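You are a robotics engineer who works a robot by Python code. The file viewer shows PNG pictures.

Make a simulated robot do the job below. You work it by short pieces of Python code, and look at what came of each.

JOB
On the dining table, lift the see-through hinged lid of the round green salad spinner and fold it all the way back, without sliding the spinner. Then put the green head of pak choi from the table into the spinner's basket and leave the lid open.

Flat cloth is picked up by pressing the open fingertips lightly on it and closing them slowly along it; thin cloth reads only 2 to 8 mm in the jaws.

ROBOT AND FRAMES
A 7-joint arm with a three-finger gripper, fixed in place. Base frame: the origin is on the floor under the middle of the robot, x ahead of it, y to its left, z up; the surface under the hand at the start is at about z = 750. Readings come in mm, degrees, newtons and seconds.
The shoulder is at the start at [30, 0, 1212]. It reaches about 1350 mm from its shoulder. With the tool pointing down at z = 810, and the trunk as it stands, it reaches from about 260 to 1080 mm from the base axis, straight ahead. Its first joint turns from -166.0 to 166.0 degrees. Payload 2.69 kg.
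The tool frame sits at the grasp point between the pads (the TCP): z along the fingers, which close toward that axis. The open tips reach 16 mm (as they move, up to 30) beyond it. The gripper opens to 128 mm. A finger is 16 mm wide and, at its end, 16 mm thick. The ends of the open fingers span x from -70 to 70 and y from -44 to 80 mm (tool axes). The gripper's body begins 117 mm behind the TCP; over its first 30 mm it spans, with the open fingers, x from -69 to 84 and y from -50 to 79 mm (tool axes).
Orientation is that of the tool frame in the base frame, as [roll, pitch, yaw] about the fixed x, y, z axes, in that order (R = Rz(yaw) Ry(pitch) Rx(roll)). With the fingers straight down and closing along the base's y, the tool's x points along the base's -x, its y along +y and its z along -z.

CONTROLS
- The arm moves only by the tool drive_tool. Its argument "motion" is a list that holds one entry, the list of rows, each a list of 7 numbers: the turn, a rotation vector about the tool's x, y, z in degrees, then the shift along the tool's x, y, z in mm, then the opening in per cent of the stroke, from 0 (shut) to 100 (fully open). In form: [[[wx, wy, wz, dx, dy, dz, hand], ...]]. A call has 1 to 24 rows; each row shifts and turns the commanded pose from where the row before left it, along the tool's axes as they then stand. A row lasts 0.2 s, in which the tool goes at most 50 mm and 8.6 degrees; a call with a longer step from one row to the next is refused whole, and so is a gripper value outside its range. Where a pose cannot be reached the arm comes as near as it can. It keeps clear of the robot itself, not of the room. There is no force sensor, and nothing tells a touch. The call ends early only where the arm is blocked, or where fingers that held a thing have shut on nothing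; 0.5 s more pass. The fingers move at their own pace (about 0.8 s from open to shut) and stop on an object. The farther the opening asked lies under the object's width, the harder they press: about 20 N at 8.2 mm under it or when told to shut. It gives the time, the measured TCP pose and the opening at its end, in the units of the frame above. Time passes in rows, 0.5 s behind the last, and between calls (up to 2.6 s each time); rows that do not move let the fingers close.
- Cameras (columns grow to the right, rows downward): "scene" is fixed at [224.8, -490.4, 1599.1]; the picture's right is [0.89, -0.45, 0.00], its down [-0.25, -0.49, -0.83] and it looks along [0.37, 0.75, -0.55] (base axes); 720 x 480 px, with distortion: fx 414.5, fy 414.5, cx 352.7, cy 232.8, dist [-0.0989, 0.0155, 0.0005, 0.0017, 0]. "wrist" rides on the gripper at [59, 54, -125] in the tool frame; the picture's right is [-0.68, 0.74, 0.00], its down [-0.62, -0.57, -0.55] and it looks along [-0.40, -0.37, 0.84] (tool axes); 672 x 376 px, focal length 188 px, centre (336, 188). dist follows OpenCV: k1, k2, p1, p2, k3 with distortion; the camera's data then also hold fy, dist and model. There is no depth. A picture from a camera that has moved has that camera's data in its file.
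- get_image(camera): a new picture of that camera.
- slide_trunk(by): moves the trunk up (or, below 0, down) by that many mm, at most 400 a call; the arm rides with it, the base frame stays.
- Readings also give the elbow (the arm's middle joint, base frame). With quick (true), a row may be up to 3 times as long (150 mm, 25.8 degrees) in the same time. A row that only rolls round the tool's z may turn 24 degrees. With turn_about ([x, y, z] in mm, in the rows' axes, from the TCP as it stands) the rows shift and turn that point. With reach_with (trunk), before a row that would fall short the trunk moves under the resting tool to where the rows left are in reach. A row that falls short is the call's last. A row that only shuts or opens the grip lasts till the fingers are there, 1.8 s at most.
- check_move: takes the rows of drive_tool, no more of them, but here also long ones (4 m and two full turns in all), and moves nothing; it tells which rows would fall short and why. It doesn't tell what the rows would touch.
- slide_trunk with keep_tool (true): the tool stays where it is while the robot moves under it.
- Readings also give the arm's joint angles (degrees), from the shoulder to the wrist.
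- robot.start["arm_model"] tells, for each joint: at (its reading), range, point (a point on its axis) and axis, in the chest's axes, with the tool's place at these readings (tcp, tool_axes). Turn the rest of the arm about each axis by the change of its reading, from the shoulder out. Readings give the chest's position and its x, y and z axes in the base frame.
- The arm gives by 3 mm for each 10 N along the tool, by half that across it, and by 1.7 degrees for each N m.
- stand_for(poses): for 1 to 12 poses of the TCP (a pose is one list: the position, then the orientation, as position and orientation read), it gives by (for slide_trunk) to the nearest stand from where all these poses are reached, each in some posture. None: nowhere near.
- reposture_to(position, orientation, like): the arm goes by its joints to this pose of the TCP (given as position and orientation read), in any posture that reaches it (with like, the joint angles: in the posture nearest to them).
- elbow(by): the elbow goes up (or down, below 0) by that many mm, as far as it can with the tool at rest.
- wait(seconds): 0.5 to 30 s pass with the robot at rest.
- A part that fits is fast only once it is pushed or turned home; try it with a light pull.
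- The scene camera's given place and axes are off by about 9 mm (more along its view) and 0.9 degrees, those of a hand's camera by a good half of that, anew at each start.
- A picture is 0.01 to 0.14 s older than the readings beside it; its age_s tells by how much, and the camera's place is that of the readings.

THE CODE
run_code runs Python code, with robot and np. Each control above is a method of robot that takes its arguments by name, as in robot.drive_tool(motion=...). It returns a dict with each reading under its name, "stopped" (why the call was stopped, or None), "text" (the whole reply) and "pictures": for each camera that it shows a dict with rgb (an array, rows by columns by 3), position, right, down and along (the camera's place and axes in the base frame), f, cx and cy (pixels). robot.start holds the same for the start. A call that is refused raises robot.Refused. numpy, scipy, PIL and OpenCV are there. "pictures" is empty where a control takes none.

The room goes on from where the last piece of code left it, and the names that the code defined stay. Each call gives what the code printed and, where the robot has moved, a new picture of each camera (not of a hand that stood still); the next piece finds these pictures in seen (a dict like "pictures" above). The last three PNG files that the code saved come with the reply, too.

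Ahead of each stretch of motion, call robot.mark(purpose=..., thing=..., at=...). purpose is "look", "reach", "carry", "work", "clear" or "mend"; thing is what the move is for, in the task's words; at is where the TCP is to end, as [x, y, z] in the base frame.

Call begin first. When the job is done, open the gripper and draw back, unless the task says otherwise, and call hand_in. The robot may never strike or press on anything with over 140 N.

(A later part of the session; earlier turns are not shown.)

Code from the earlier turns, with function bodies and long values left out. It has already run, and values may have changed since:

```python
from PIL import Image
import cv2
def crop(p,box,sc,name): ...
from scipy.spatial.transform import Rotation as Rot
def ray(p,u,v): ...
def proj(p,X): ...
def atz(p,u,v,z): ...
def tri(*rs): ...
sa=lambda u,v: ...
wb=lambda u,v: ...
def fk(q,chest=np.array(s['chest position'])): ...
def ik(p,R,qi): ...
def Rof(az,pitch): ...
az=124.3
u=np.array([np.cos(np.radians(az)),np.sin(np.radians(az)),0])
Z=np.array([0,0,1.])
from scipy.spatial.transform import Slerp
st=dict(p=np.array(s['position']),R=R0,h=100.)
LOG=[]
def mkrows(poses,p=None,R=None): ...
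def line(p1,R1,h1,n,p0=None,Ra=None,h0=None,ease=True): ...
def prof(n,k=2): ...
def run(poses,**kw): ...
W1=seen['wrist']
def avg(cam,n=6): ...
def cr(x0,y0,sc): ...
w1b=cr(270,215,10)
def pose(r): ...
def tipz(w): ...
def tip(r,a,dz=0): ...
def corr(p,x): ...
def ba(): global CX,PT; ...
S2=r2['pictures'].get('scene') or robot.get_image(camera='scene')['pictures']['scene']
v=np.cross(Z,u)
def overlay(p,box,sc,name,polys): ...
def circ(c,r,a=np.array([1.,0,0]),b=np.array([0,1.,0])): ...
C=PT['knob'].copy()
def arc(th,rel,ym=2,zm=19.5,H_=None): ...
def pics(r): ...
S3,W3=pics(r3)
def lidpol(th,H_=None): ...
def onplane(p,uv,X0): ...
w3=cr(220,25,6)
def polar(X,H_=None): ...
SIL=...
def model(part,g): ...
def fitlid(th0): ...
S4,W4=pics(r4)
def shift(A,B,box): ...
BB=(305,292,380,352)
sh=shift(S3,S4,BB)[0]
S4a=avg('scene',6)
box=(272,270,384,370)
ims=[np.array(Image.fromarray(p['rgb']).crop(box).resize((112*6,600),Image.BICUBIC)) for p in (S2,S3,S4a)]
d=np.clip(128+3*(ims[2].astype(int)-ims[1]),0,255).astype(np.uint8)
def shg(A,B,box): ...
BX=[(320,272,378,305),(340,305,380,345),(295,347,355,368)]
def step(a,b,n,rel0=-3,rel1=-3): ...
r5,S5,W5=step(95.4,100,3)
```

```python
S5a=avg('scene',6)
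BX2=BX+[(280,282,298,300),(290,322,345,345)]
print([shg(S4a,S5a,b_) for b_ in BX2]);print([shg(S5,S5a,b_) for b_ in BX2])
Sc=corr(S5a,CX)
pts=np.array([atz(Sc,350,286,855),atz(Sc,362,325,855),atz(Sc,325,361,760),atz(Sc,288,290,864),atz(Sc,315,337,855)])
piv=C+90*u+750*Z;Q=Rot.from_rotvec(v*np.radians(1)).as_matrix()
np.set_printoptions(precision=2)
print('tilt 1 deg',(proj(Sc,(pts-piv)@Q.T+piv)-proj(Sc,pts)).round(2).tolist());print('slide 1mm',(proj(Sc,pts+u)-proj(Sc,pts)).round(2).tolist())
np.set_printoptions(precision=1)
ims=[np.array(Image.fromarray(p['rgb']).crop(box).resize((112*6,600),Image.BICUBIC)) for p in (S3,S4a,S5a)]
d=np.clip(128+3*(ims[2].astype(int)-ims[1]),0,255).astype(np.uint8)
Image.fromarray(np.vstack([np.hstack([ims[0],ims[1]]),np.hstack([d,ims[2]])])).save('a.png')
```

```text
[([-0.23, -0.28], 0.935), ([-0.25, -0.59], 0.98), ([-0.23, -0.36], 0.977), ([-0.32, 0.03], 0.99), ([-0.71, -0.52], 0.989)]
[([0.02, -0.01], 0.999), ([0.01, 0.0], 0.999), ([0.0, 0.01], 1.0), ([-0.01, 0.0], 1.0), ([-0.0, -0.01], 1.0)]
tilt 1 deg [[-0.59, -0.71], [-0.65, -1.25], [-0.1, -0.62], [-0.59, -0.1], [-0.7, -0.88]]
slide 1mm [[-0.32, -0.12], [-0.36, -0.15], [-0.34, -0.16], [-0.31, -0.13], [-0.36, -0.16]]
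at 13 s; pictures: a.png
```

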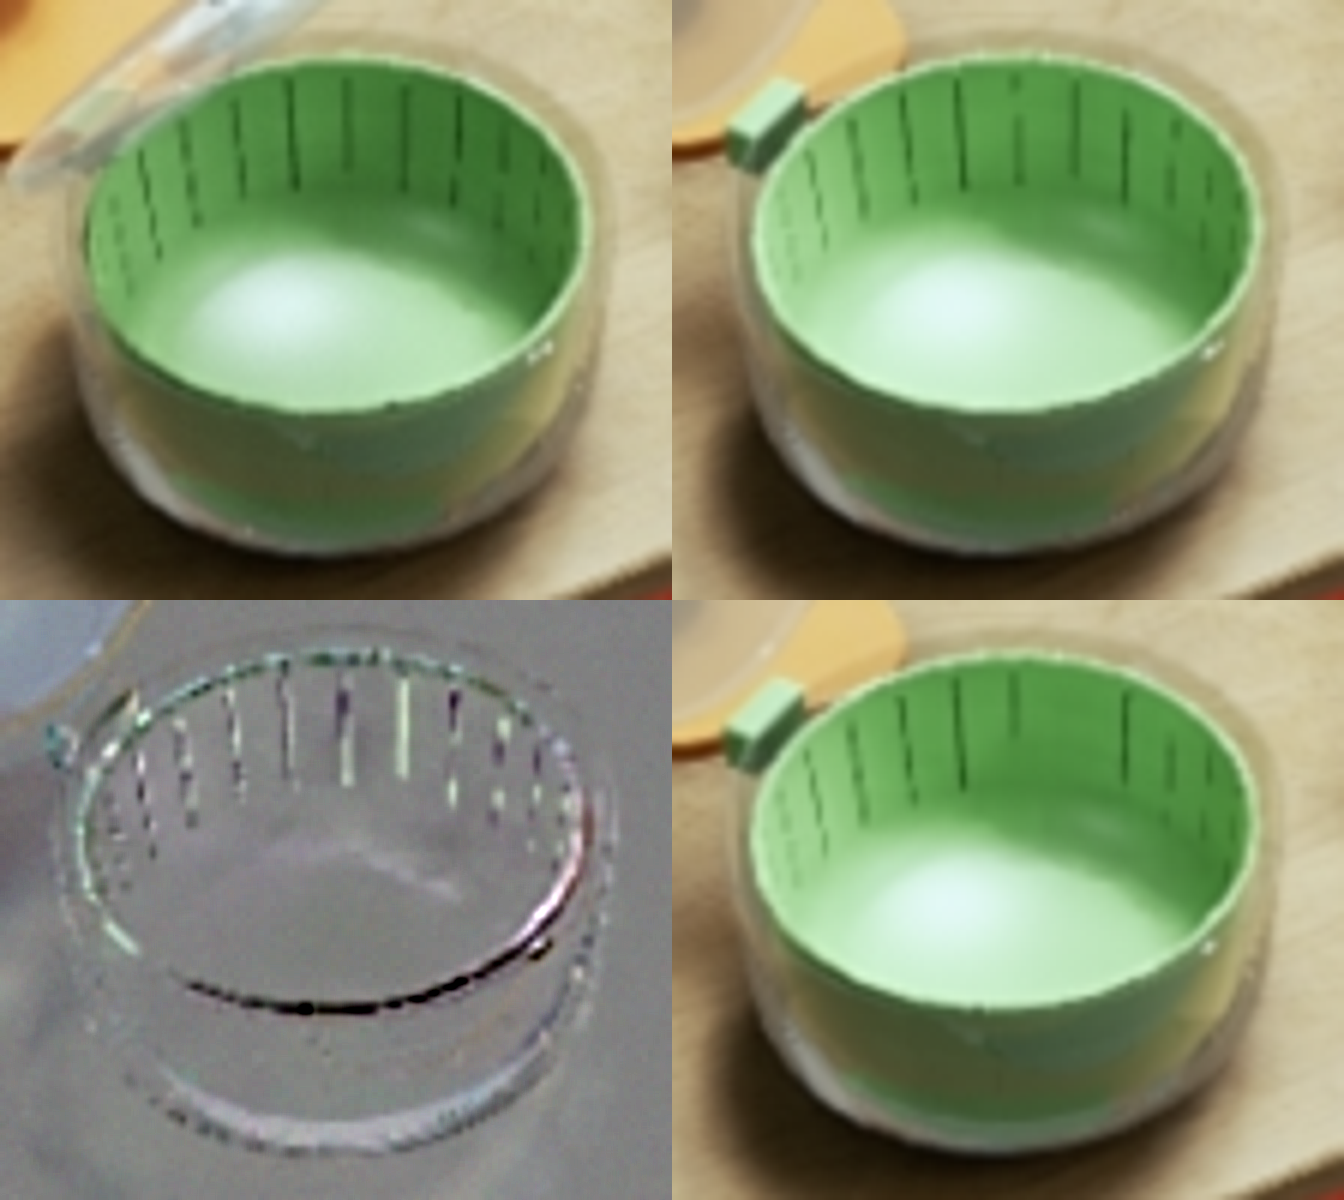

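```python
s4=cr(230,180,6);s5=cr(215,180,6)
SIL+=[(W4,2,'lid',[w3(*p) for p in [(275,199),(237,255),(275,375),(330,225),(530,385),(440,605),(540,725)]]),
(W4,2,'knob',[w3(*p) for p in [(765,350),(728,392),(800,500),(898,606),(937,568),(860,452)]]),
(S4,2,'lid',[s4(*p) for p in [(75,490),(120,262),(310,97),(457,310),(425,490),(130,640)]]),
(W5,3,'lid',[w3(*p) for p in [(283,208),(243,262),(283,390),(335,232),(530,395),(440,610),(540,730)]]),
(W5,3,'knob',[w3(*p) for p in [(772,360),(733,402),(805,510),(903,616),(943,578),(866,462)]]),
(S5,3,'lid',[s5(*p) for p in [(135,440),(175,235),(360,92),(533,320),(505,500),(200,625)]])]
xl=fitlid([44,95,99])
print(shg(W4,W5,(335,80,380,130)),shg(W4,W5,(255,55,290,95)),shg(W4,W5,(316,145,342,182)))
crop(W5,(295,135,375,205),12,'a.png');crop(W4,(295,135,375,205),12,'b.png')
```

```text
[517.2 213.7 121.  867.  874.2  32.8 917.8 934.4  -0.7   0.   44.1  95.   99.8] sd [0.3 0.5 0.4 0.7 0.6 0.4 0.6 0.6 0.7 0.6 0.2 0.3 0.3] rms 1.0021049792143621
([1.64, 1.5], 0.765) ([0.31, 1.49], 0.768) ([-0.01, 1.3], 0.895)
at 13 s; pictures: a.png, b.png
```

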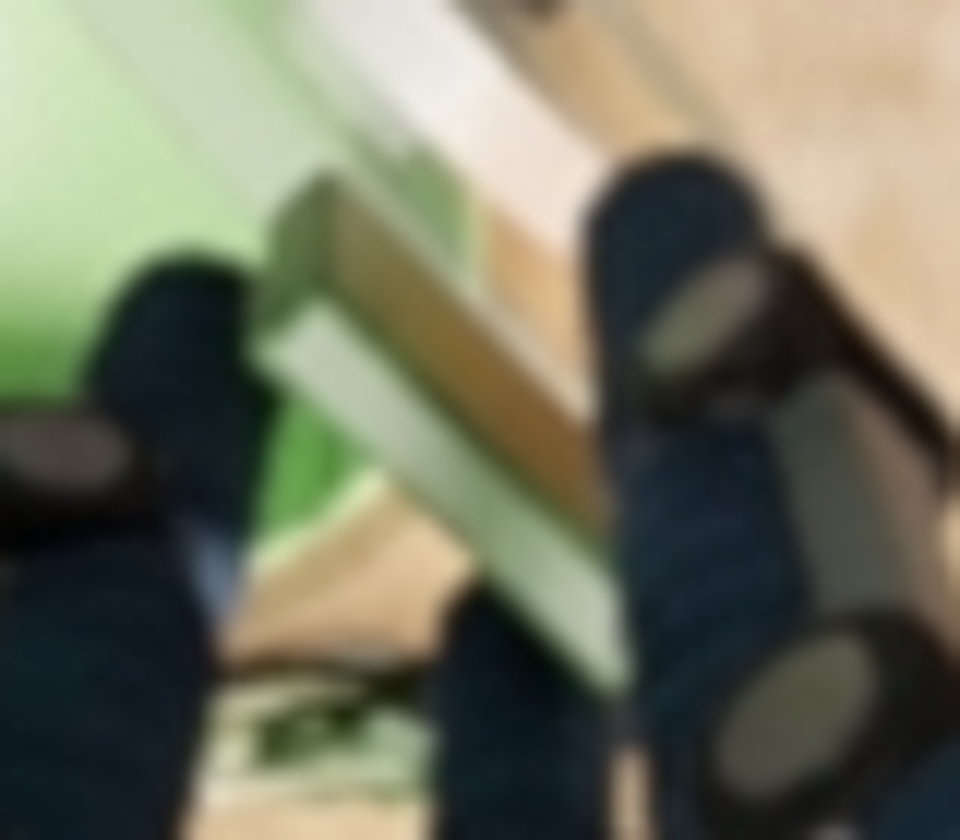

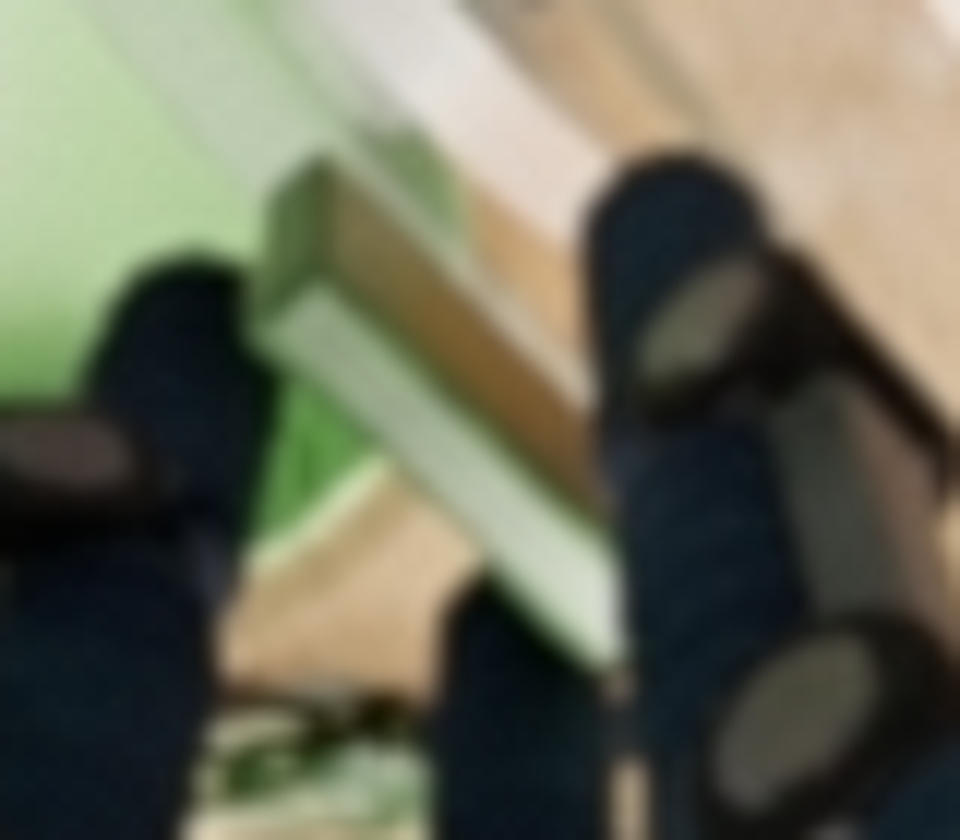

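```python
Tm=(proj(Sc,(pts-piv)@Q.T+piv)-proj(Sc,pts))[:4].ravel();Sm=(proj(Sc,pts+u)-proj(Sc,pts))[:4].ravel()
def bowl(S):
    m=[shg(S4a,S,b_) for b_ in BX2[:4]];x=np.linalg.lstsq(np.c_[Tm,Sm],np.array([a[0] for a in m]).ravel(),rcond=None)[0]
    print(m,'tilt deg %.2f slide mm %.2f'%tuple(x));return x
bowl(S5a)
st['p'],st['R']=pose(LOG[-1])
poses=[arc(100+2*t,-3,ym=1,zm=19+1.5*t) for t in prof(4,1)]
robot.mark(purpose='work',thing='hinged lid of the salad spinner',at=[float(x) for x in poses[-1][0]])
r6=run(poses);S6,W6=pics(r6);bowl(S6)
overlay(W6,(220,25,410,215),6,'a.png',lidpol(102));overlay(S6,(215,180,385,370),6,'b.png',lidpol(102))
```

```text
[([-0.23, -0.28], 0.935), ([-0.25, -0.59], 0.98), ([-0.23, -0.36], 0.977), ([-0.32, 0.03], 0.99)] tilt deg 0.41 slide mm 0.18
time_s: 14.5
position: [408.5, 373.6, 1146.5]
orientation: [-171.0, 0.1, -145.4]
width: 27.6
joint angles: [-49.3, -7.7, 32.9, 104.6, -11.0, 53.0, 21.7]
elbow: [109.3, 91.7, 1715.1]
joints allow a turn about the tool's z of: [150.0, -190.0]
trunk travel left (down, up): [-159.0, 191.0]
chest position: [-0.3, -0.9, 1211.0]
chest axes: [[1.0, 0.0, 0.0], [0.0, 1.0, 0.0001], [0.0, -0.0001, 1.0]]
err [ 0.1  0.2 -1.5] [-0.  -0.1 -0.3]
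Traceback (most recent call last):
  File "code19", line 10, in <module>
    r6=run(poses);S6,W6=pics(r6);bowl(S6)
                                 ~~~~^^^^
  File "code19", line 4, in bowl
    m=[shg(S4a,S,b_) for b_ in BX2[:4]];x=np.linalg.lstsq(np.c_[Tm,Sm],np.array([a[0] for a in m]).ravel(),rcond=None)[0]
       ~~~^^^^^^^^^^
  File "code15", line 11, in shg
    cc,w=cv2.findTransformECC(hp(g(A)),hp(g(B)),w,cv2.MOTION_TRANSLATION,(3,100,1e-6),None,1);return [round(float(x),2) for x in w[:,2]],round(cc,3)
         ~~~~~~~~~~~~~~~~~~~~^^^^^^^^^^^^^^^^^^^^^^^^^^^^^^^^^^^^^^^^^^^^^^^^^^^^^^^^^^^^^^^^
cv2.error: OpenCV(4.12.0) /io/opencv/modules/video/src/ecc.cpp:589: error: (-7:Iterations do not converge) The algorithm stopped before its convergence. The correlation is going to be minimized. Images may be uncorrelated or non-overlapped in function 'findTransformECC'
at 14 s; pictures: scene, wrist
```

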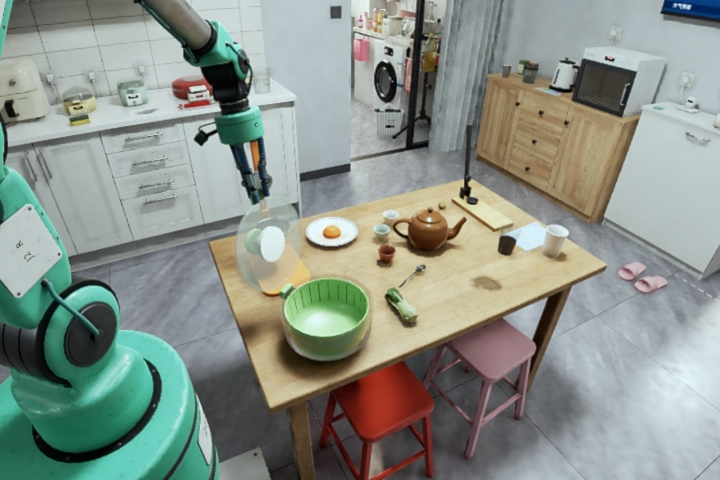

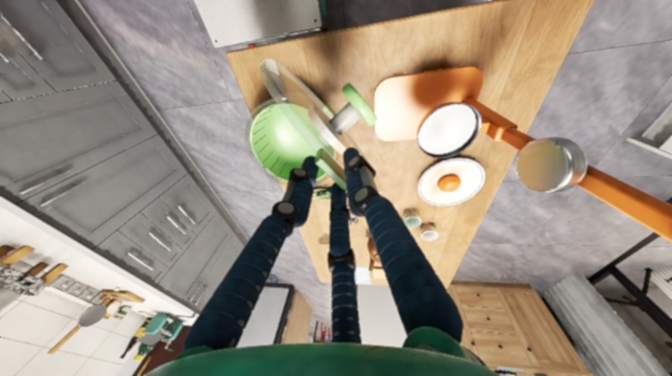

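```python
def shg(A,B,box,m=6):
    g=lambda p:cv2.cvtColor(p['rgb'],cv2.COLOR_RGB2GRAY).astype(np.float32)
    hp=lambda a:(cv2.GaussianBlur(a,(0,0),.8)-cv2.GaussianBlur(a,(0,0),3))
    up=lambda a:cv2.resize(a[box[1]-m:box[3]+m,box[0]-m:box[2]+m],None,fx=10,fy=10,interpolation=cv2.INTER_CUBIC)
    a=up(hp(g(A)))[m*10:-m*10,m*10:-m*10];b=up(hp(g(B)))
    _,cc,_,l=cv2.minMaxLoc(cv2.matchTemplate(b,a,cv2.TM_CCOEFF_NORMED));return [round(l[0]/10-m,1),round(l[1]/10-m,1)],round(cc,3)
S6a=avg('scene',6);bowl(S5a);bowl(S6);bowl(S6a)
d=np.array(r6['position'])-r5['position'];print('hand moved',np.linalg.norm(d),'-> rigid tilt',np.degrees(np.linalg.norm(d)/385))
ims=[np.array(Image.fromarray(p['rgb']).crop(box).resize((112*6,600),Image.BICUBIC)) for p in (S4a,S5a,S6a)]
d=np.clip(128+3*(ims[2].astype(int)-ims[1]),0,255).astype(np.uint8)
Image.fromarray(np.vstack([np.hstack([ims[0],ims[1]]),np.hstack([d,ims[2]])])).save('a.png')
```

```text
[([-0.2, -0.2], 0.945), ([-0.2, -0.6], 0.986), ([-0.2, -0.3], 0.985), ([-0.3, 0.0], 0.994)] tilt deg 0.39 slide mm 0.10
[([-0.8, -1.1], 0.951), ([-1.1, -2.4], 0.926), ([-1.0, -1.4], 0.982), ([-1.3, 0.1], 0.989)] tilt deg 1.63 slide mm 0.82
[([-0.8, -1.1], 0.951), ([-1.1, -2.4], 0.926), ([-1.0, -1.4], 0.983), ([-1.3, 0.1], 0.989)] tilt deg 1.63 slide mm 0.82
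hand moved 10.918333206126318 -> rigid tilt 1.6248686026716332
at 14 s; pictures: a.png
```

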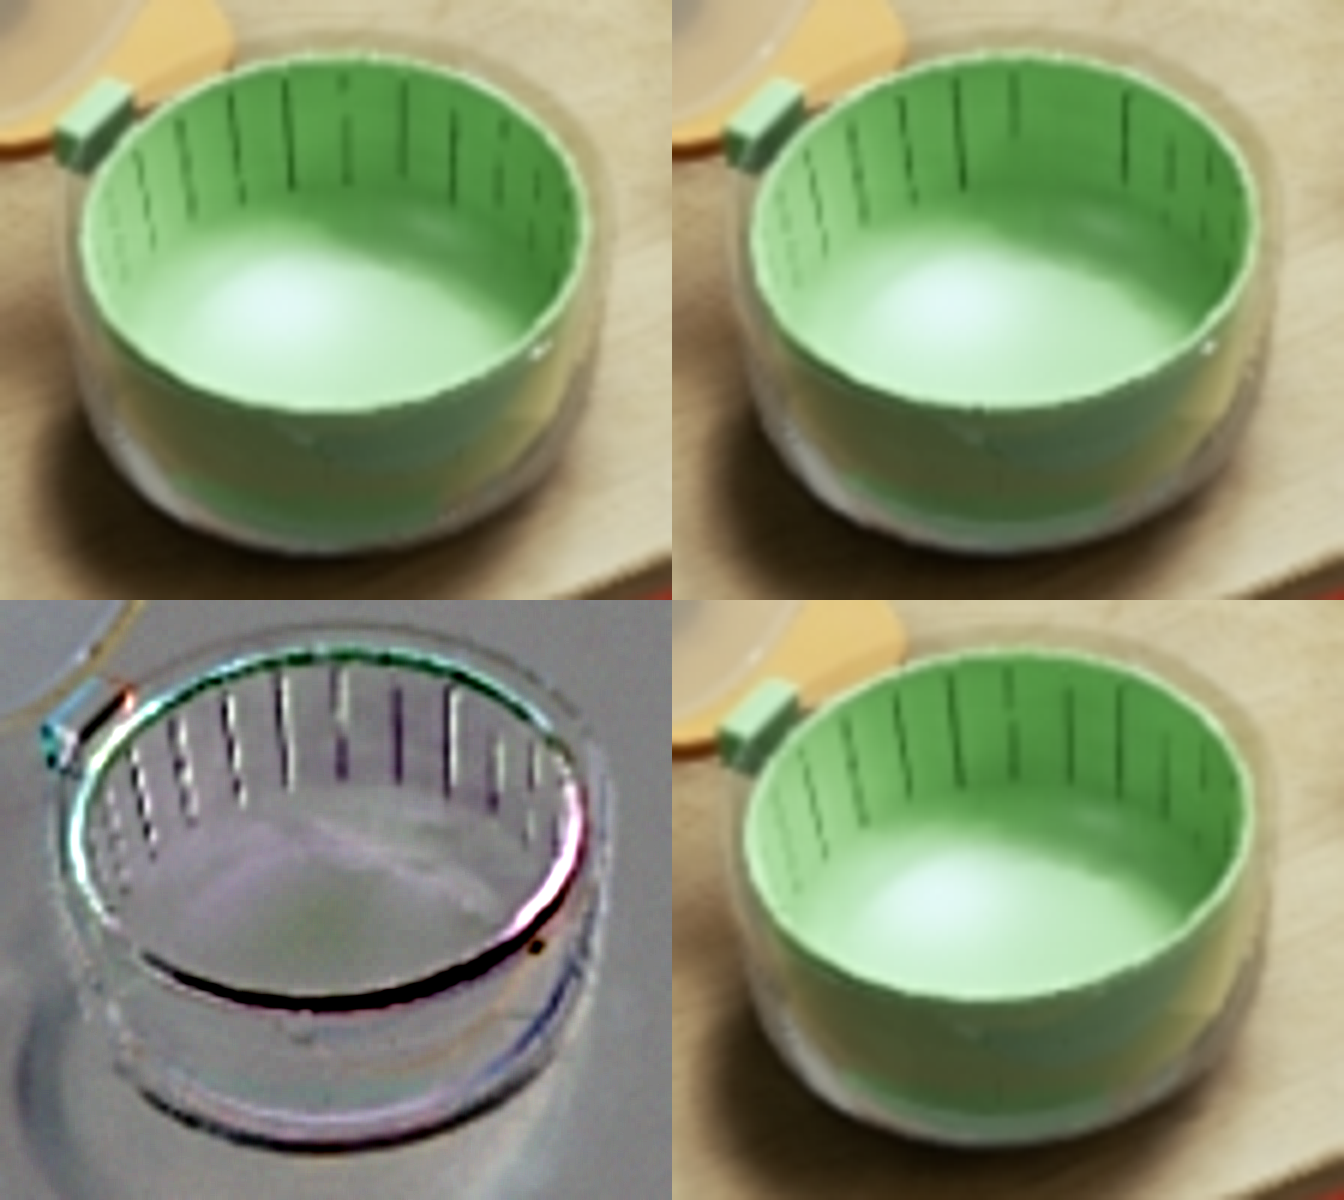

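```python
rw=robot.wait(seconds=2);print(rw['time_s'],rw['position'])
S6b=avg('scene',3);bowl(S6b)
print([shg(S6a,S6b,b_) for b_ in BX2])
# pak choi outline, for the next step
crop(S6a,(378,280,428,332),20,'a.png');crop(W3,(280,218,340,268),16,'b.png')
```

```text
16.5 [408.7, 373.6, 1146.5]
[([-0.8, -1.2], 0.949), ([-1.0, -2.5], 0.924), ([-0.9, -1.5], 0.98), ([-1.2, 0.1], 0.988)] tilt deg 1.78 slide mm 0.41
[([0.0, -0.1], 0.989), ([0.1, -0.1], 0.996), ([0.1, -0.1], 0.997), ([0.1, 0.0], 0.998), ([0.1, -0.1], 0.998)]
at 16 s; pictures: scene, wrist, a.png, b.png
```

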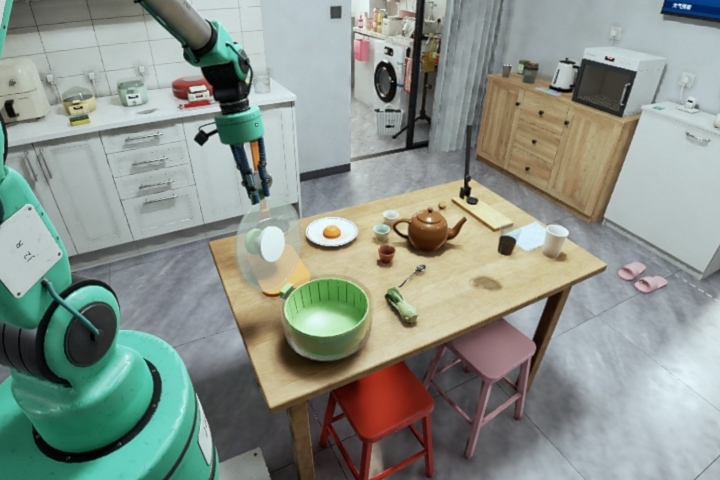

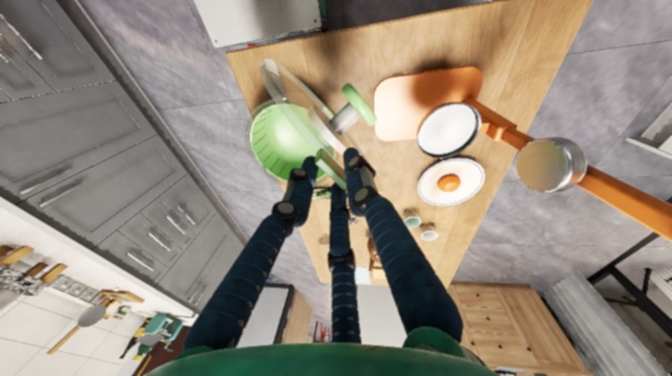

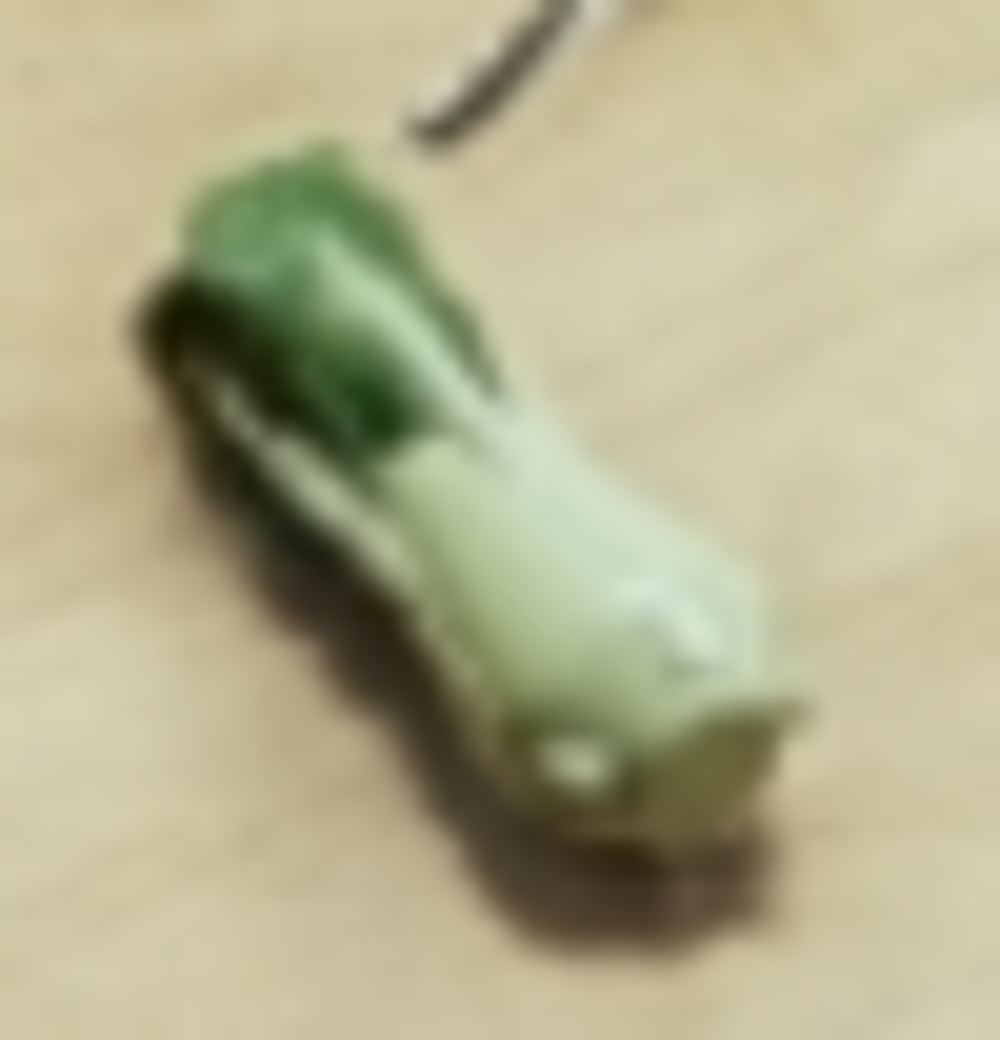

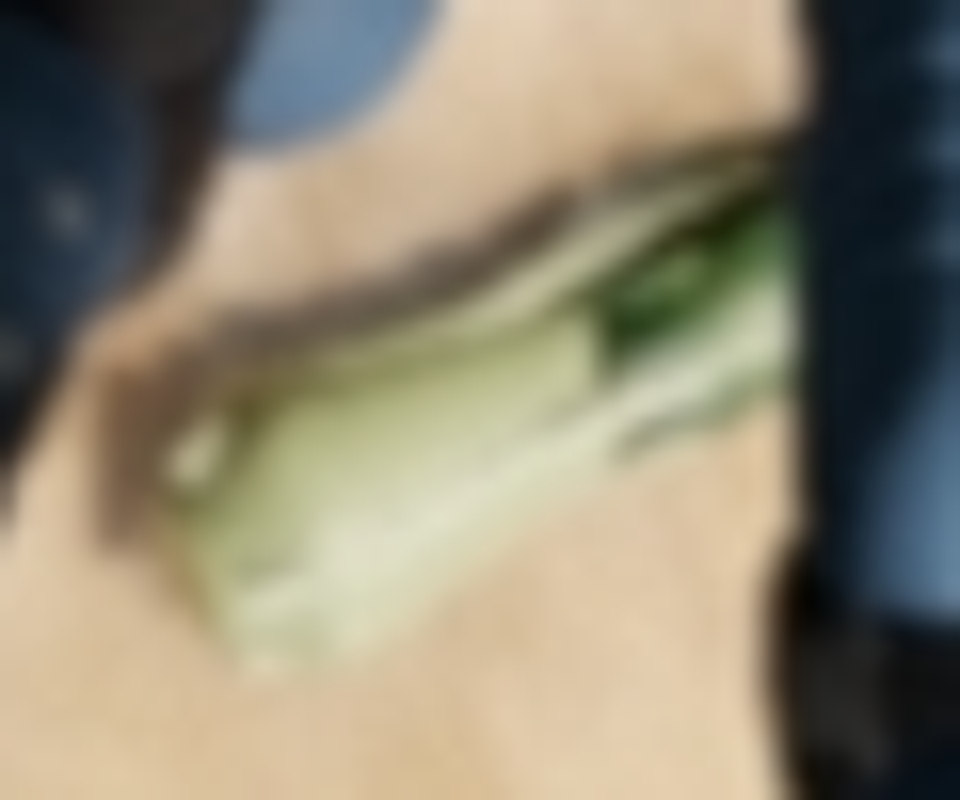

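```python
sp=cr(378,280,20);wp=cr(280,218,16)
cS,c1,c3=corr(S6a,CX),corr(W1,CX),corr(W3,CX)
for n,a,b,c in [('bump',(580,762),(188,475),(195,455)),('notch',(378,470),(440,300),(585,305)),('notch2',(440,428),(455,345),(605,375)),('mark',(690,660),(250,540),(270,565)),('rootpt',(805,705),(265,622),(255,675)),('leafend',(497,395),(492,395),(622,460))]:
    print(n,tri(ray(cS,*sp(*a)),ray(c1,*w1b(*b)),ray(c3,*wp(*c))))
for z in (771,):
  print('scene L',[atz(cS,*sp(*a),z)[:2].round().tolist() for a in [(140,330),(290,490),(400,590),(490,760)]])
  print('scene R',[atz(cS,*sp(*a),z)[:2].round().tolist() for a in [(335,145),(410,210),(500,380),(600,460),(770,600)]])
  print('w1 L',[atz(c1,*w1b(*a),z)[:2].round().tolist() for a in [(565,150),(450,220),(340,335),(200,420)]])
  print('w1 R',[atz(c1,*w1b(*a),z)[:2].round().tolist() for a in [(650,295),(520,395),(430,480),(340,595)]])
  print('w3 L',[atz(c3,*wp(*a),z)[:2].round().tolist() for a in [(780,135),(600,200),(440,315),(240,380)]])
  print('w3 R',[atz(c3,*wp(*a),z)[:2].round().tolist() for a in [(780,400),(620,470),(500,550),(360,665)]])
print('spoon end',atz(cS,*sp(425,135),752),'root',atz(cS,*sp(710,770),772),'leaf tip',atz(cS,*sp(215,215),775))
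```

```text
bump (array([722.4, 152.9, 777.3]), [np.float64(0.6), np.float64(0.3), np.float64(0.9)])
notch (array([729. , 217.9, 773.9]), [np.float64(1.6), np.float64(1.4), np.float64(1.3)])
notch2 (array([737. , 214.4, 781.7]), [np.float64(1.3), np.float64(0.7), np.float64(0.6)])
mark (array([739.9, 155.9, 785.6]), [np.float64(2.1), np.float64(0.9), np.float64(1.6)])
rootpt (array([760.3, 152. , 772.6]), [np.float64(0.2), np.float64(0.2), np.float64(0.0)])
leafend (array([748.7, 213.8, 784.9]), [np.float64(1.3), np.float64(1.4), np.float64(1.4)])
scene L [[717.0, 261.0], [719.0, 222.0], [722.0, 198.0], [716.0, 164.0]]
scene R [[764.0, 283.0], [766.0, 266.0], [758.0, 228.0], [762.0, 208.0], [768.0, 173.0]]
w1 L [[720.0, 266.0], [716.0, 232.0], [721.0, 197.0], [717.0, 162.0]]
w1 R [[763.0, 267.0], [760.0, 225.0], [761.0, 197.0], [768.0, 168.0]]
w3 L [[717.0, 258.0], [714.0, 225.0], [720.0, 195.0], [716.0, 163.0]]
w3 R [[759.0, 245.0], [758.0, 216.0], [761.0, 194.0], [768.0, 168.0]]
spoon end [789.6 296.9 752. ] root [741.7 147.9 772. ] leaf tip [736.8 273.9 775. ]
at 16 s; pictures: none, as the robot has not moved
```

```python
st['p'],st['R']=pose(LOG[-1])
poses=[arc(102-3.7*t,-3-2*t,ym=1,zm=19+2*t) for t in prof(5,1)]
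pe,Re,_=poses[-1]
poses+=line(pe-45*Rof(az,98.5)[:,2],Rof(az,92),30,3,p0=pe,Ra=Re,h0=22)
robot.mark(purpose='clear',thing='hinged lid of the salad spinner',at=[float(x) for x in poses[-1][0]])
r7=run(poses);S7,W7=pics(r7);bowl(S7)
overlay(W7,(220,25,410,215),6,'a.png',lidpol(100));overlay(S7,(215,180,385,370),6,'b.png',lidpol(100))
```

```text
time_s: 18.5
position: [416.0, 363.7, 1196.1]
orientation: [-177.8, -0.1, -145.8]
width: 38.0
joint angles: [-44.5, -10.2, 30.1, 104.4, -2.6, 56.1, 11.8]
elbow: [92.3, 62.7, 1727.5]
joints allow a turn about the tool's z of: [160.0, -180.0]
trunk travel left (down, up): [-159.0, 191.0]
chest position: [-0.3, -0.6, 1211.0]
chest axes: [[1.0, 0.0, 0.0], [0.0, 1.0, -0.0002], [0.0, 0.0002, 1.0]]
err [ 0.6  0.4 -0.3] [0.2 0.1 0.1]
[([-0.1, -0.3], 0.948), ([0.1, -0.3], 0.992), ([0.1, -0.3], 0.996), ([-0.2, 0.1], 0.996)] tilt deg 0.37 slide mm -0.47
at 18 s; pictures: scene, wrist, a.png, b.png
```

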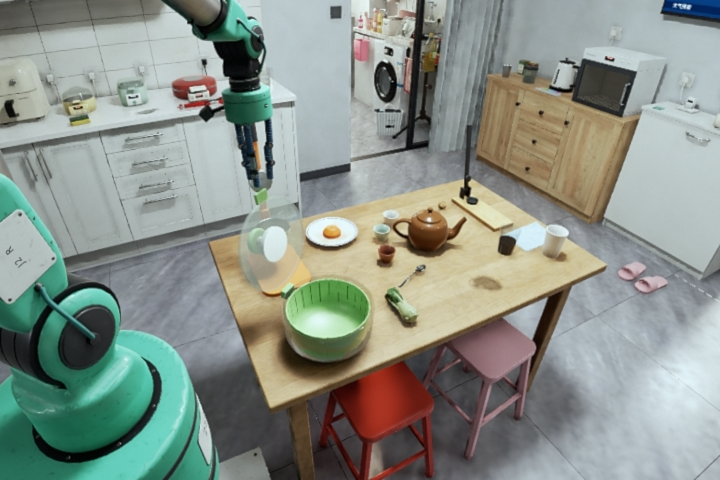

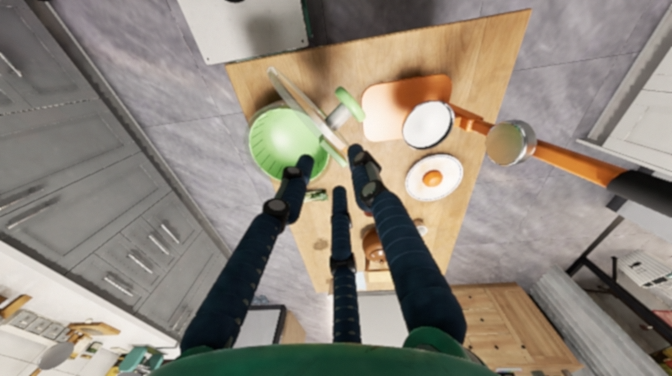

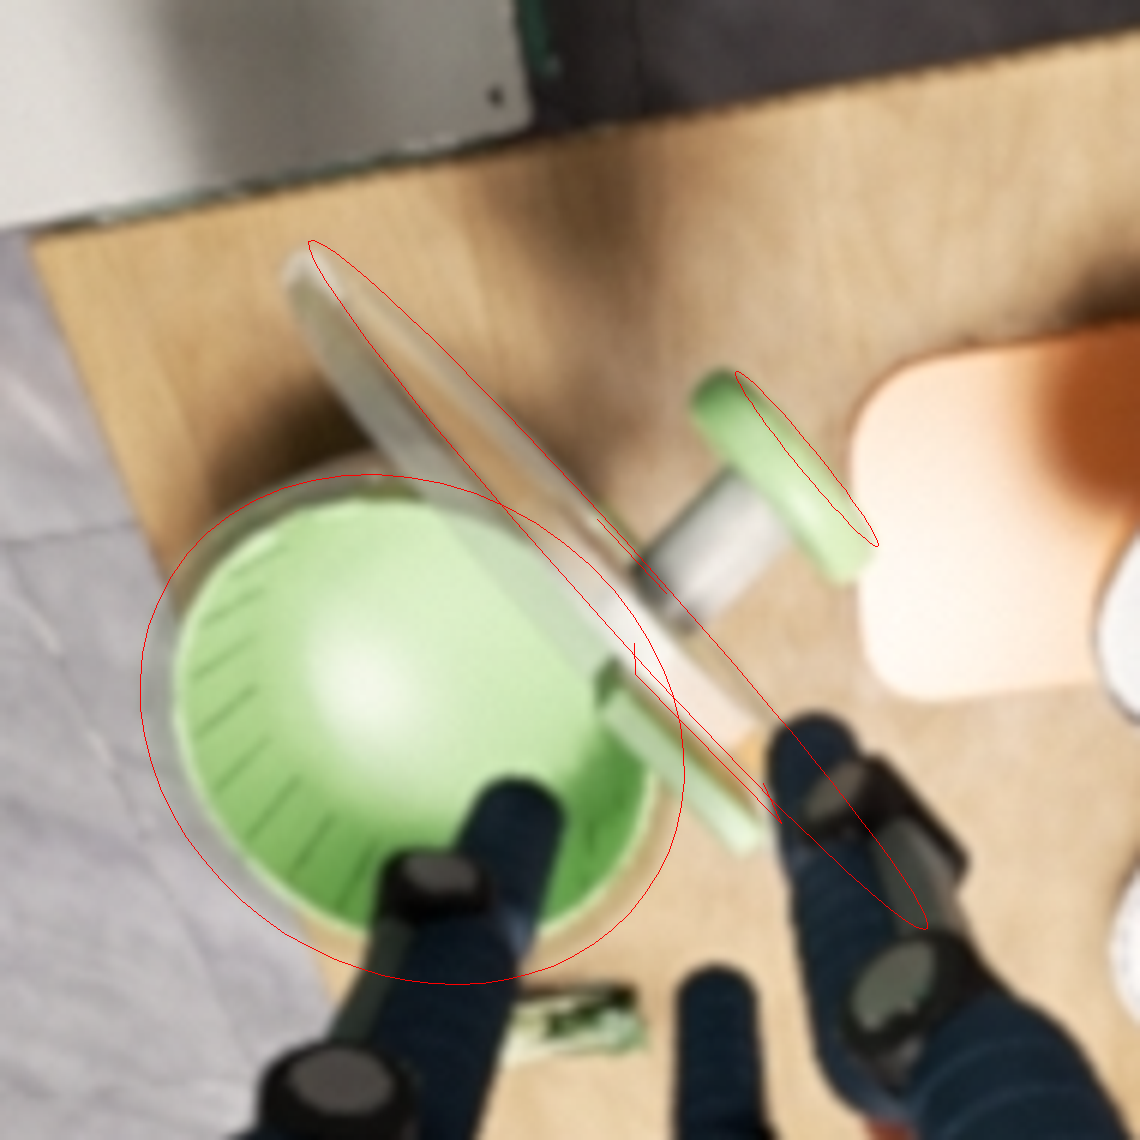

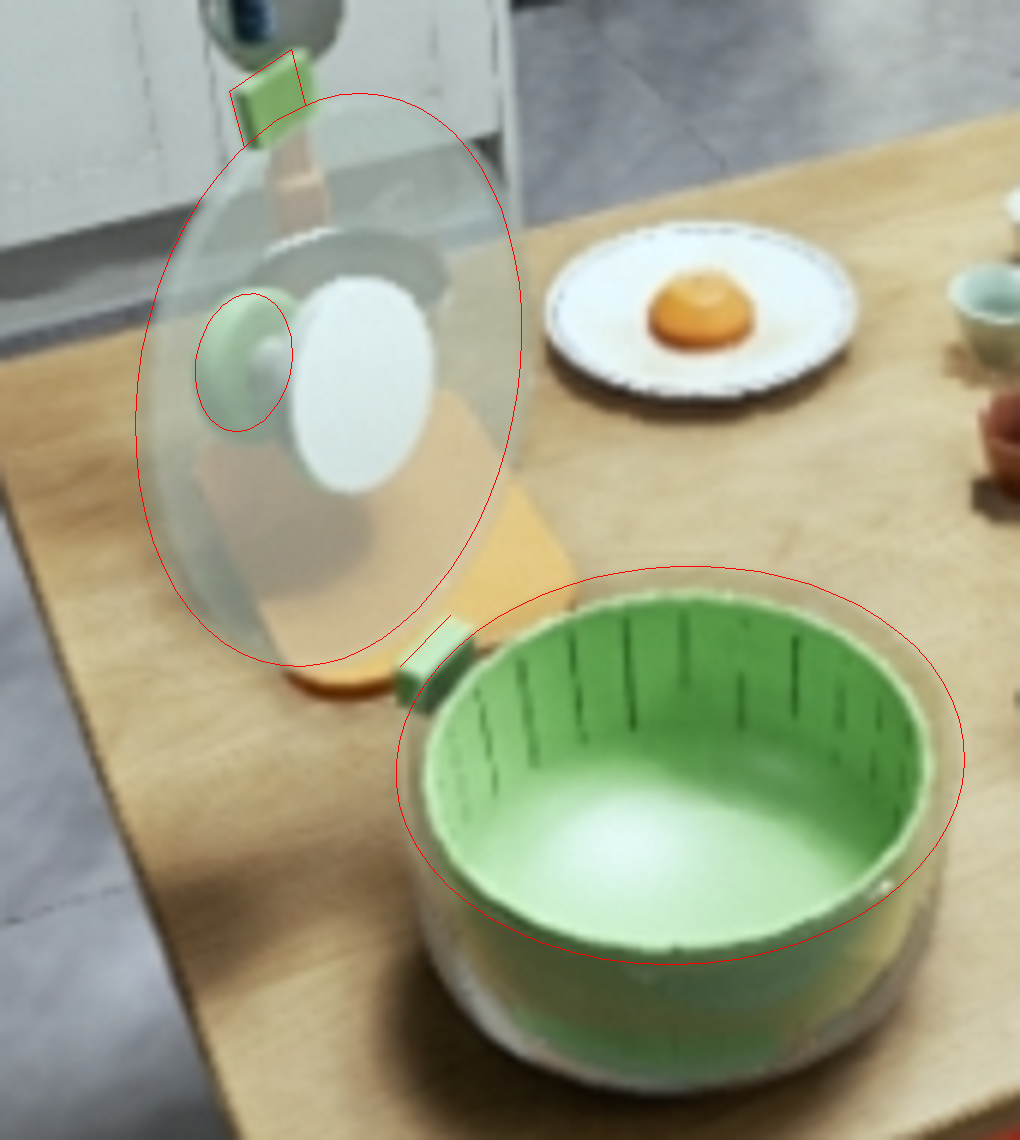

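```python
def bez(P,n,R1,h1,k=2,rs=1.15):
    P=np.array(P,float);T=np.linspace(0,1,400)[:,None]
    B=(1-T)**3*P[0]+3*T*(1-T)**2*P[1]+3*T*T*(1-T)*P[2]+T**3*P[3]
    L=np.r_[0,np.cumsum(np.linalg.norm(np.diff(B,axis=0),axis=1))];sl=Slerp([0,1],Rot.from_matrix([st['R'],R1]))
    return [(np.array([np.interp(t*L[-1],L,B[:,i]) for i in range(3)]),sl(min(1,t*rs)).as_matrix(),st['h']+(h1-st['h'])*min(1,t*rs)) for t in prof(n,k)]
st['p'],st['R']=pose(r7)
Rp=Rof(180,90);pp=np.array([753,209,845.])
poses=bez([st['p'],st['p']+[130,-90,0],pp+[0,0,170],pp],15,Rp,88)
print(np.abs(np.array(mkrows(poses))).max(0),max(np.linalg.norm(r[3:6]) for r in mkrows(poses)))
print(robot.check_move(motion=[mkrows(poses)])['text'])
robot.mark(purpose='reach',thing='pak choi',at=[753,209,783])
r8=run(poses);S8,W8=pics(r8)
ol=[[x,y,771] for x,y in [(725,149),(716,163),(721,197),(716,228),(718,262),(737,275),(764,281),(764,266),(759,224),(761,197),(768,169),(760,151),(725,149)]]
fg=[circ([753-64*np.sin(np.radians(a)),209-64*np.cos(np.radians(a)),771],8) for a in (90,210,330)]
overlay(W8,(220,40,440,260),5,'a.png',[ol]+fg);overlay(S8,(360,240,450,340),10,'b.png',[ol]+fg)
```

```text
[ 0.2  0.1  4.9 14.9 38.  40.9 88. ] 42.54058605623688
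every row is in reach
time_s: 21.9
position: [752.9, 210.9, 845.5]
orientation: [179.8, 0.0, -90.0]
width: 112.9
joint angles: [-16.2, 31.7, 36.0, 76.1, 0.1, 36.4, -73.8]
elbow: [429.3, 114.0, 1510.2]
joints allow a turn about the tool's z of: [240.0, -90.0]
trunk travel left (down, up): [-159.0, 191.0]
chest position: [-0.1, -0.6, 1211.1]
chest axes: [[1.0, 0.0, -0.0002], [0.0, 1.0, -0.0001], [0.0002, 0.0001, 1.0]]
err [-0.1  1.9  0.5] [-0.2 -0.  -0. ]
at 22 s; pictures: scene, wrist, a.png, b.png
```

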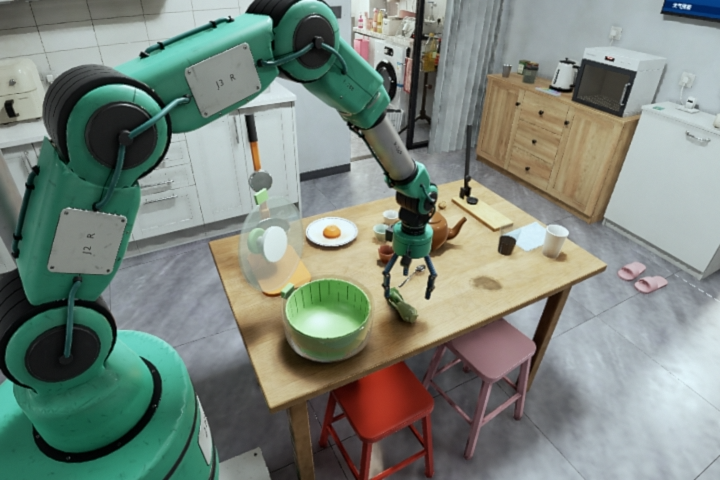

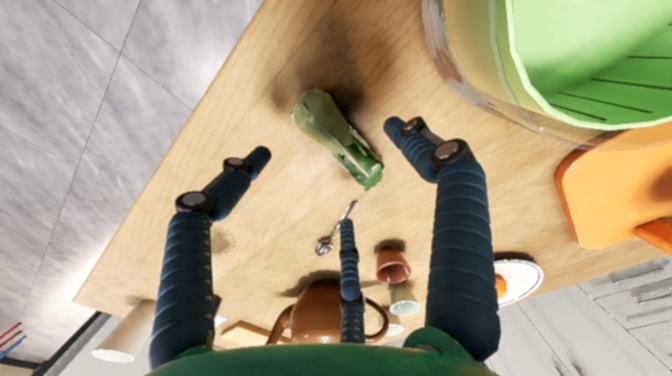

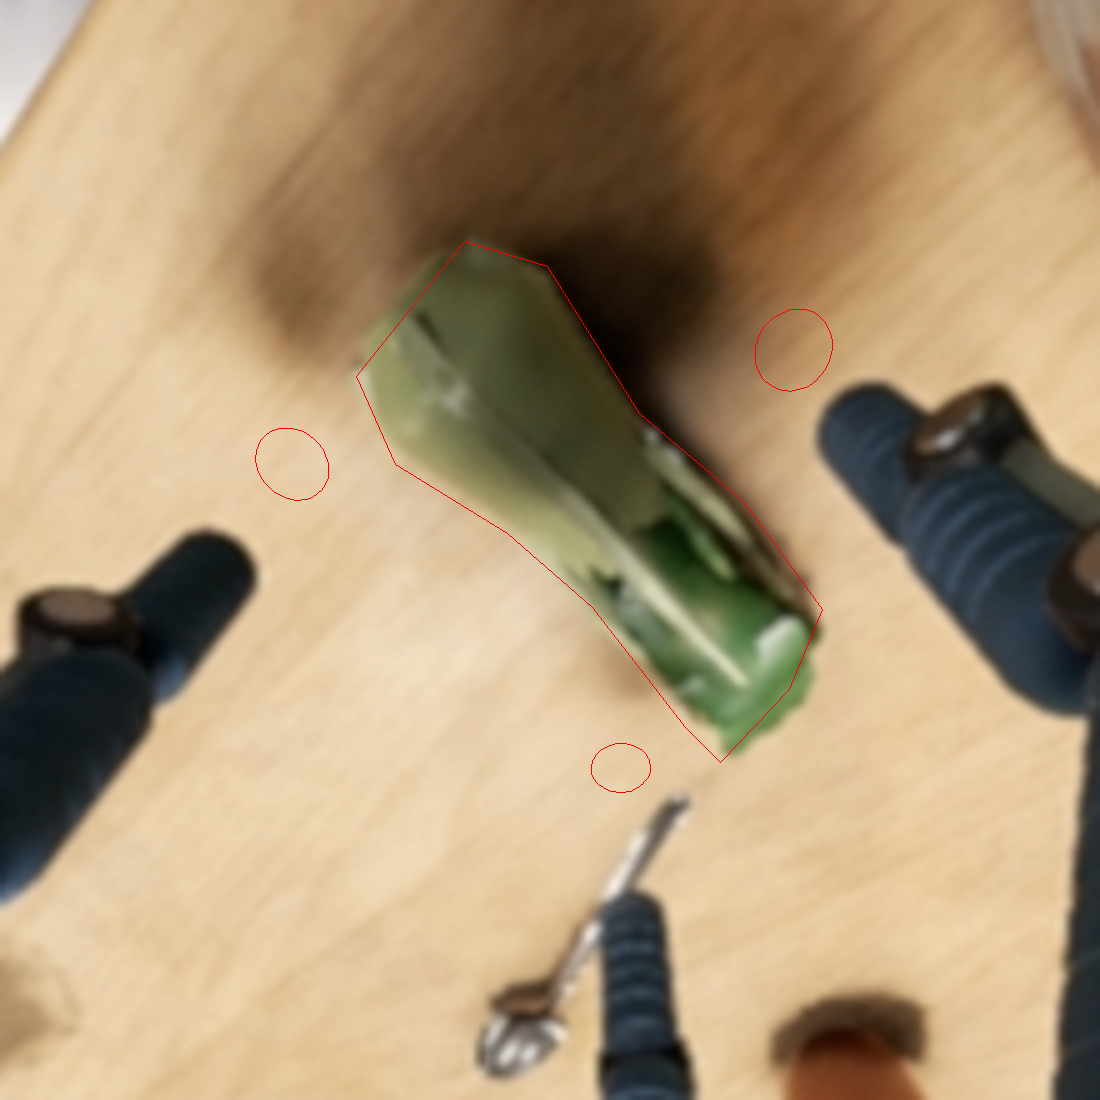

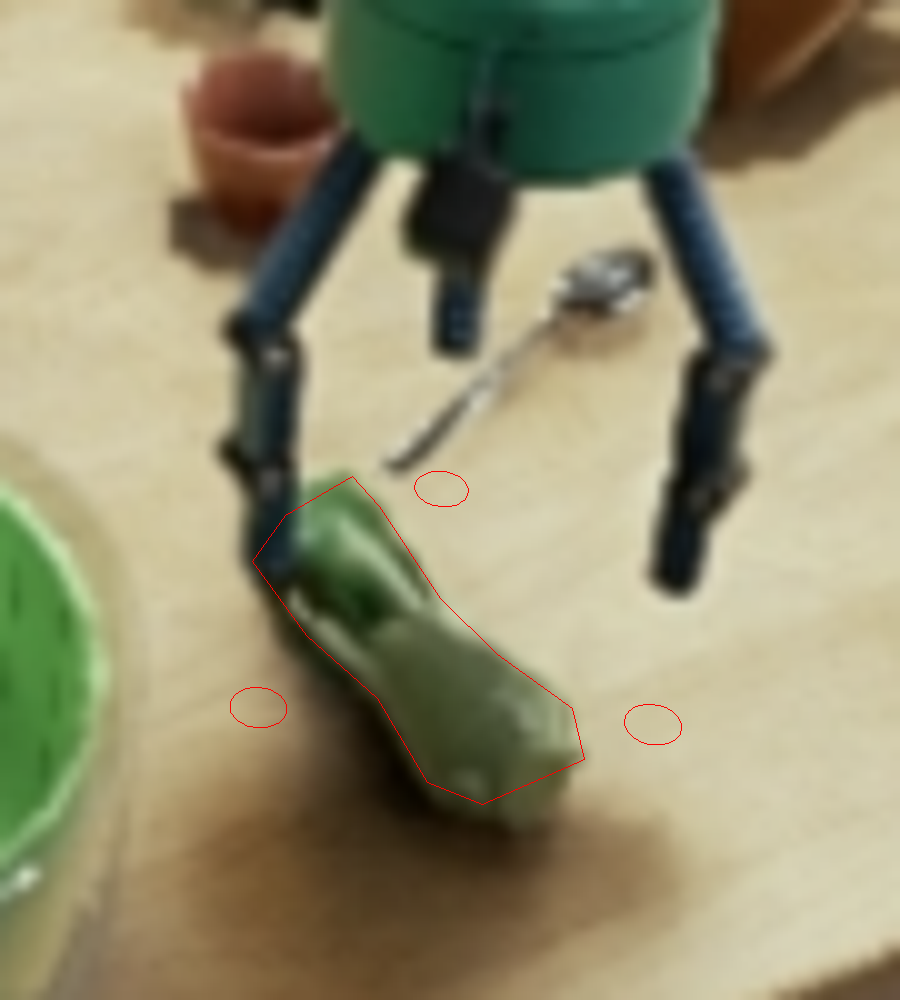

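```python
st['p'],st['R']=pose(r8)
pk=np.array([751.5,209,784.])
poses=line(pk,Rp,84,5)+[(pk,Rp,65),(pk,Rp,36),(pk,Rp,36)]
robot.mark(purpose='reach',thing='pak choi',at=[float(x) for x in pk])
r9=run(poses);S9,W9=pics(r9)
overlay(W9,(220,60,440,260),5,'a.png',[ol]);overlay(S9,(360,240,450,340),10,'b.png',[ol])
overlay(S9,(270,260,385,370),9,'c.png',[circ(C+857*Z,106),circ(C+765*Z,85)])
```

```text
time_s: 24.6
position: [750.2, 208.7, 784.6]
orientation: [-179.9, -0.1, -90.1]
width: 51.1
joint angles: [-16.2, 36.0, 37.5, 74.1, -0.2, 32.4, -73.6]
elbow: [449.1, 122.7, 1469.9]
joints allow a turn about the tool's z of: [240.0, -90.0]
trunk travel left (down, up): [-159.0, 191.0]
chest position: [-0.2, -0.7, 1211.0]
chest axes: [[1.0, 0.0, -0.0001], [0.0, 1.0, -0.0001], [0.0001, 0.0001, 1.0]]
err [-1.3 -0.3  0.6] [0.1 0.1 0.1]
at 25 s; pictures: scene, wrist, a.png, b.png, c.png
```

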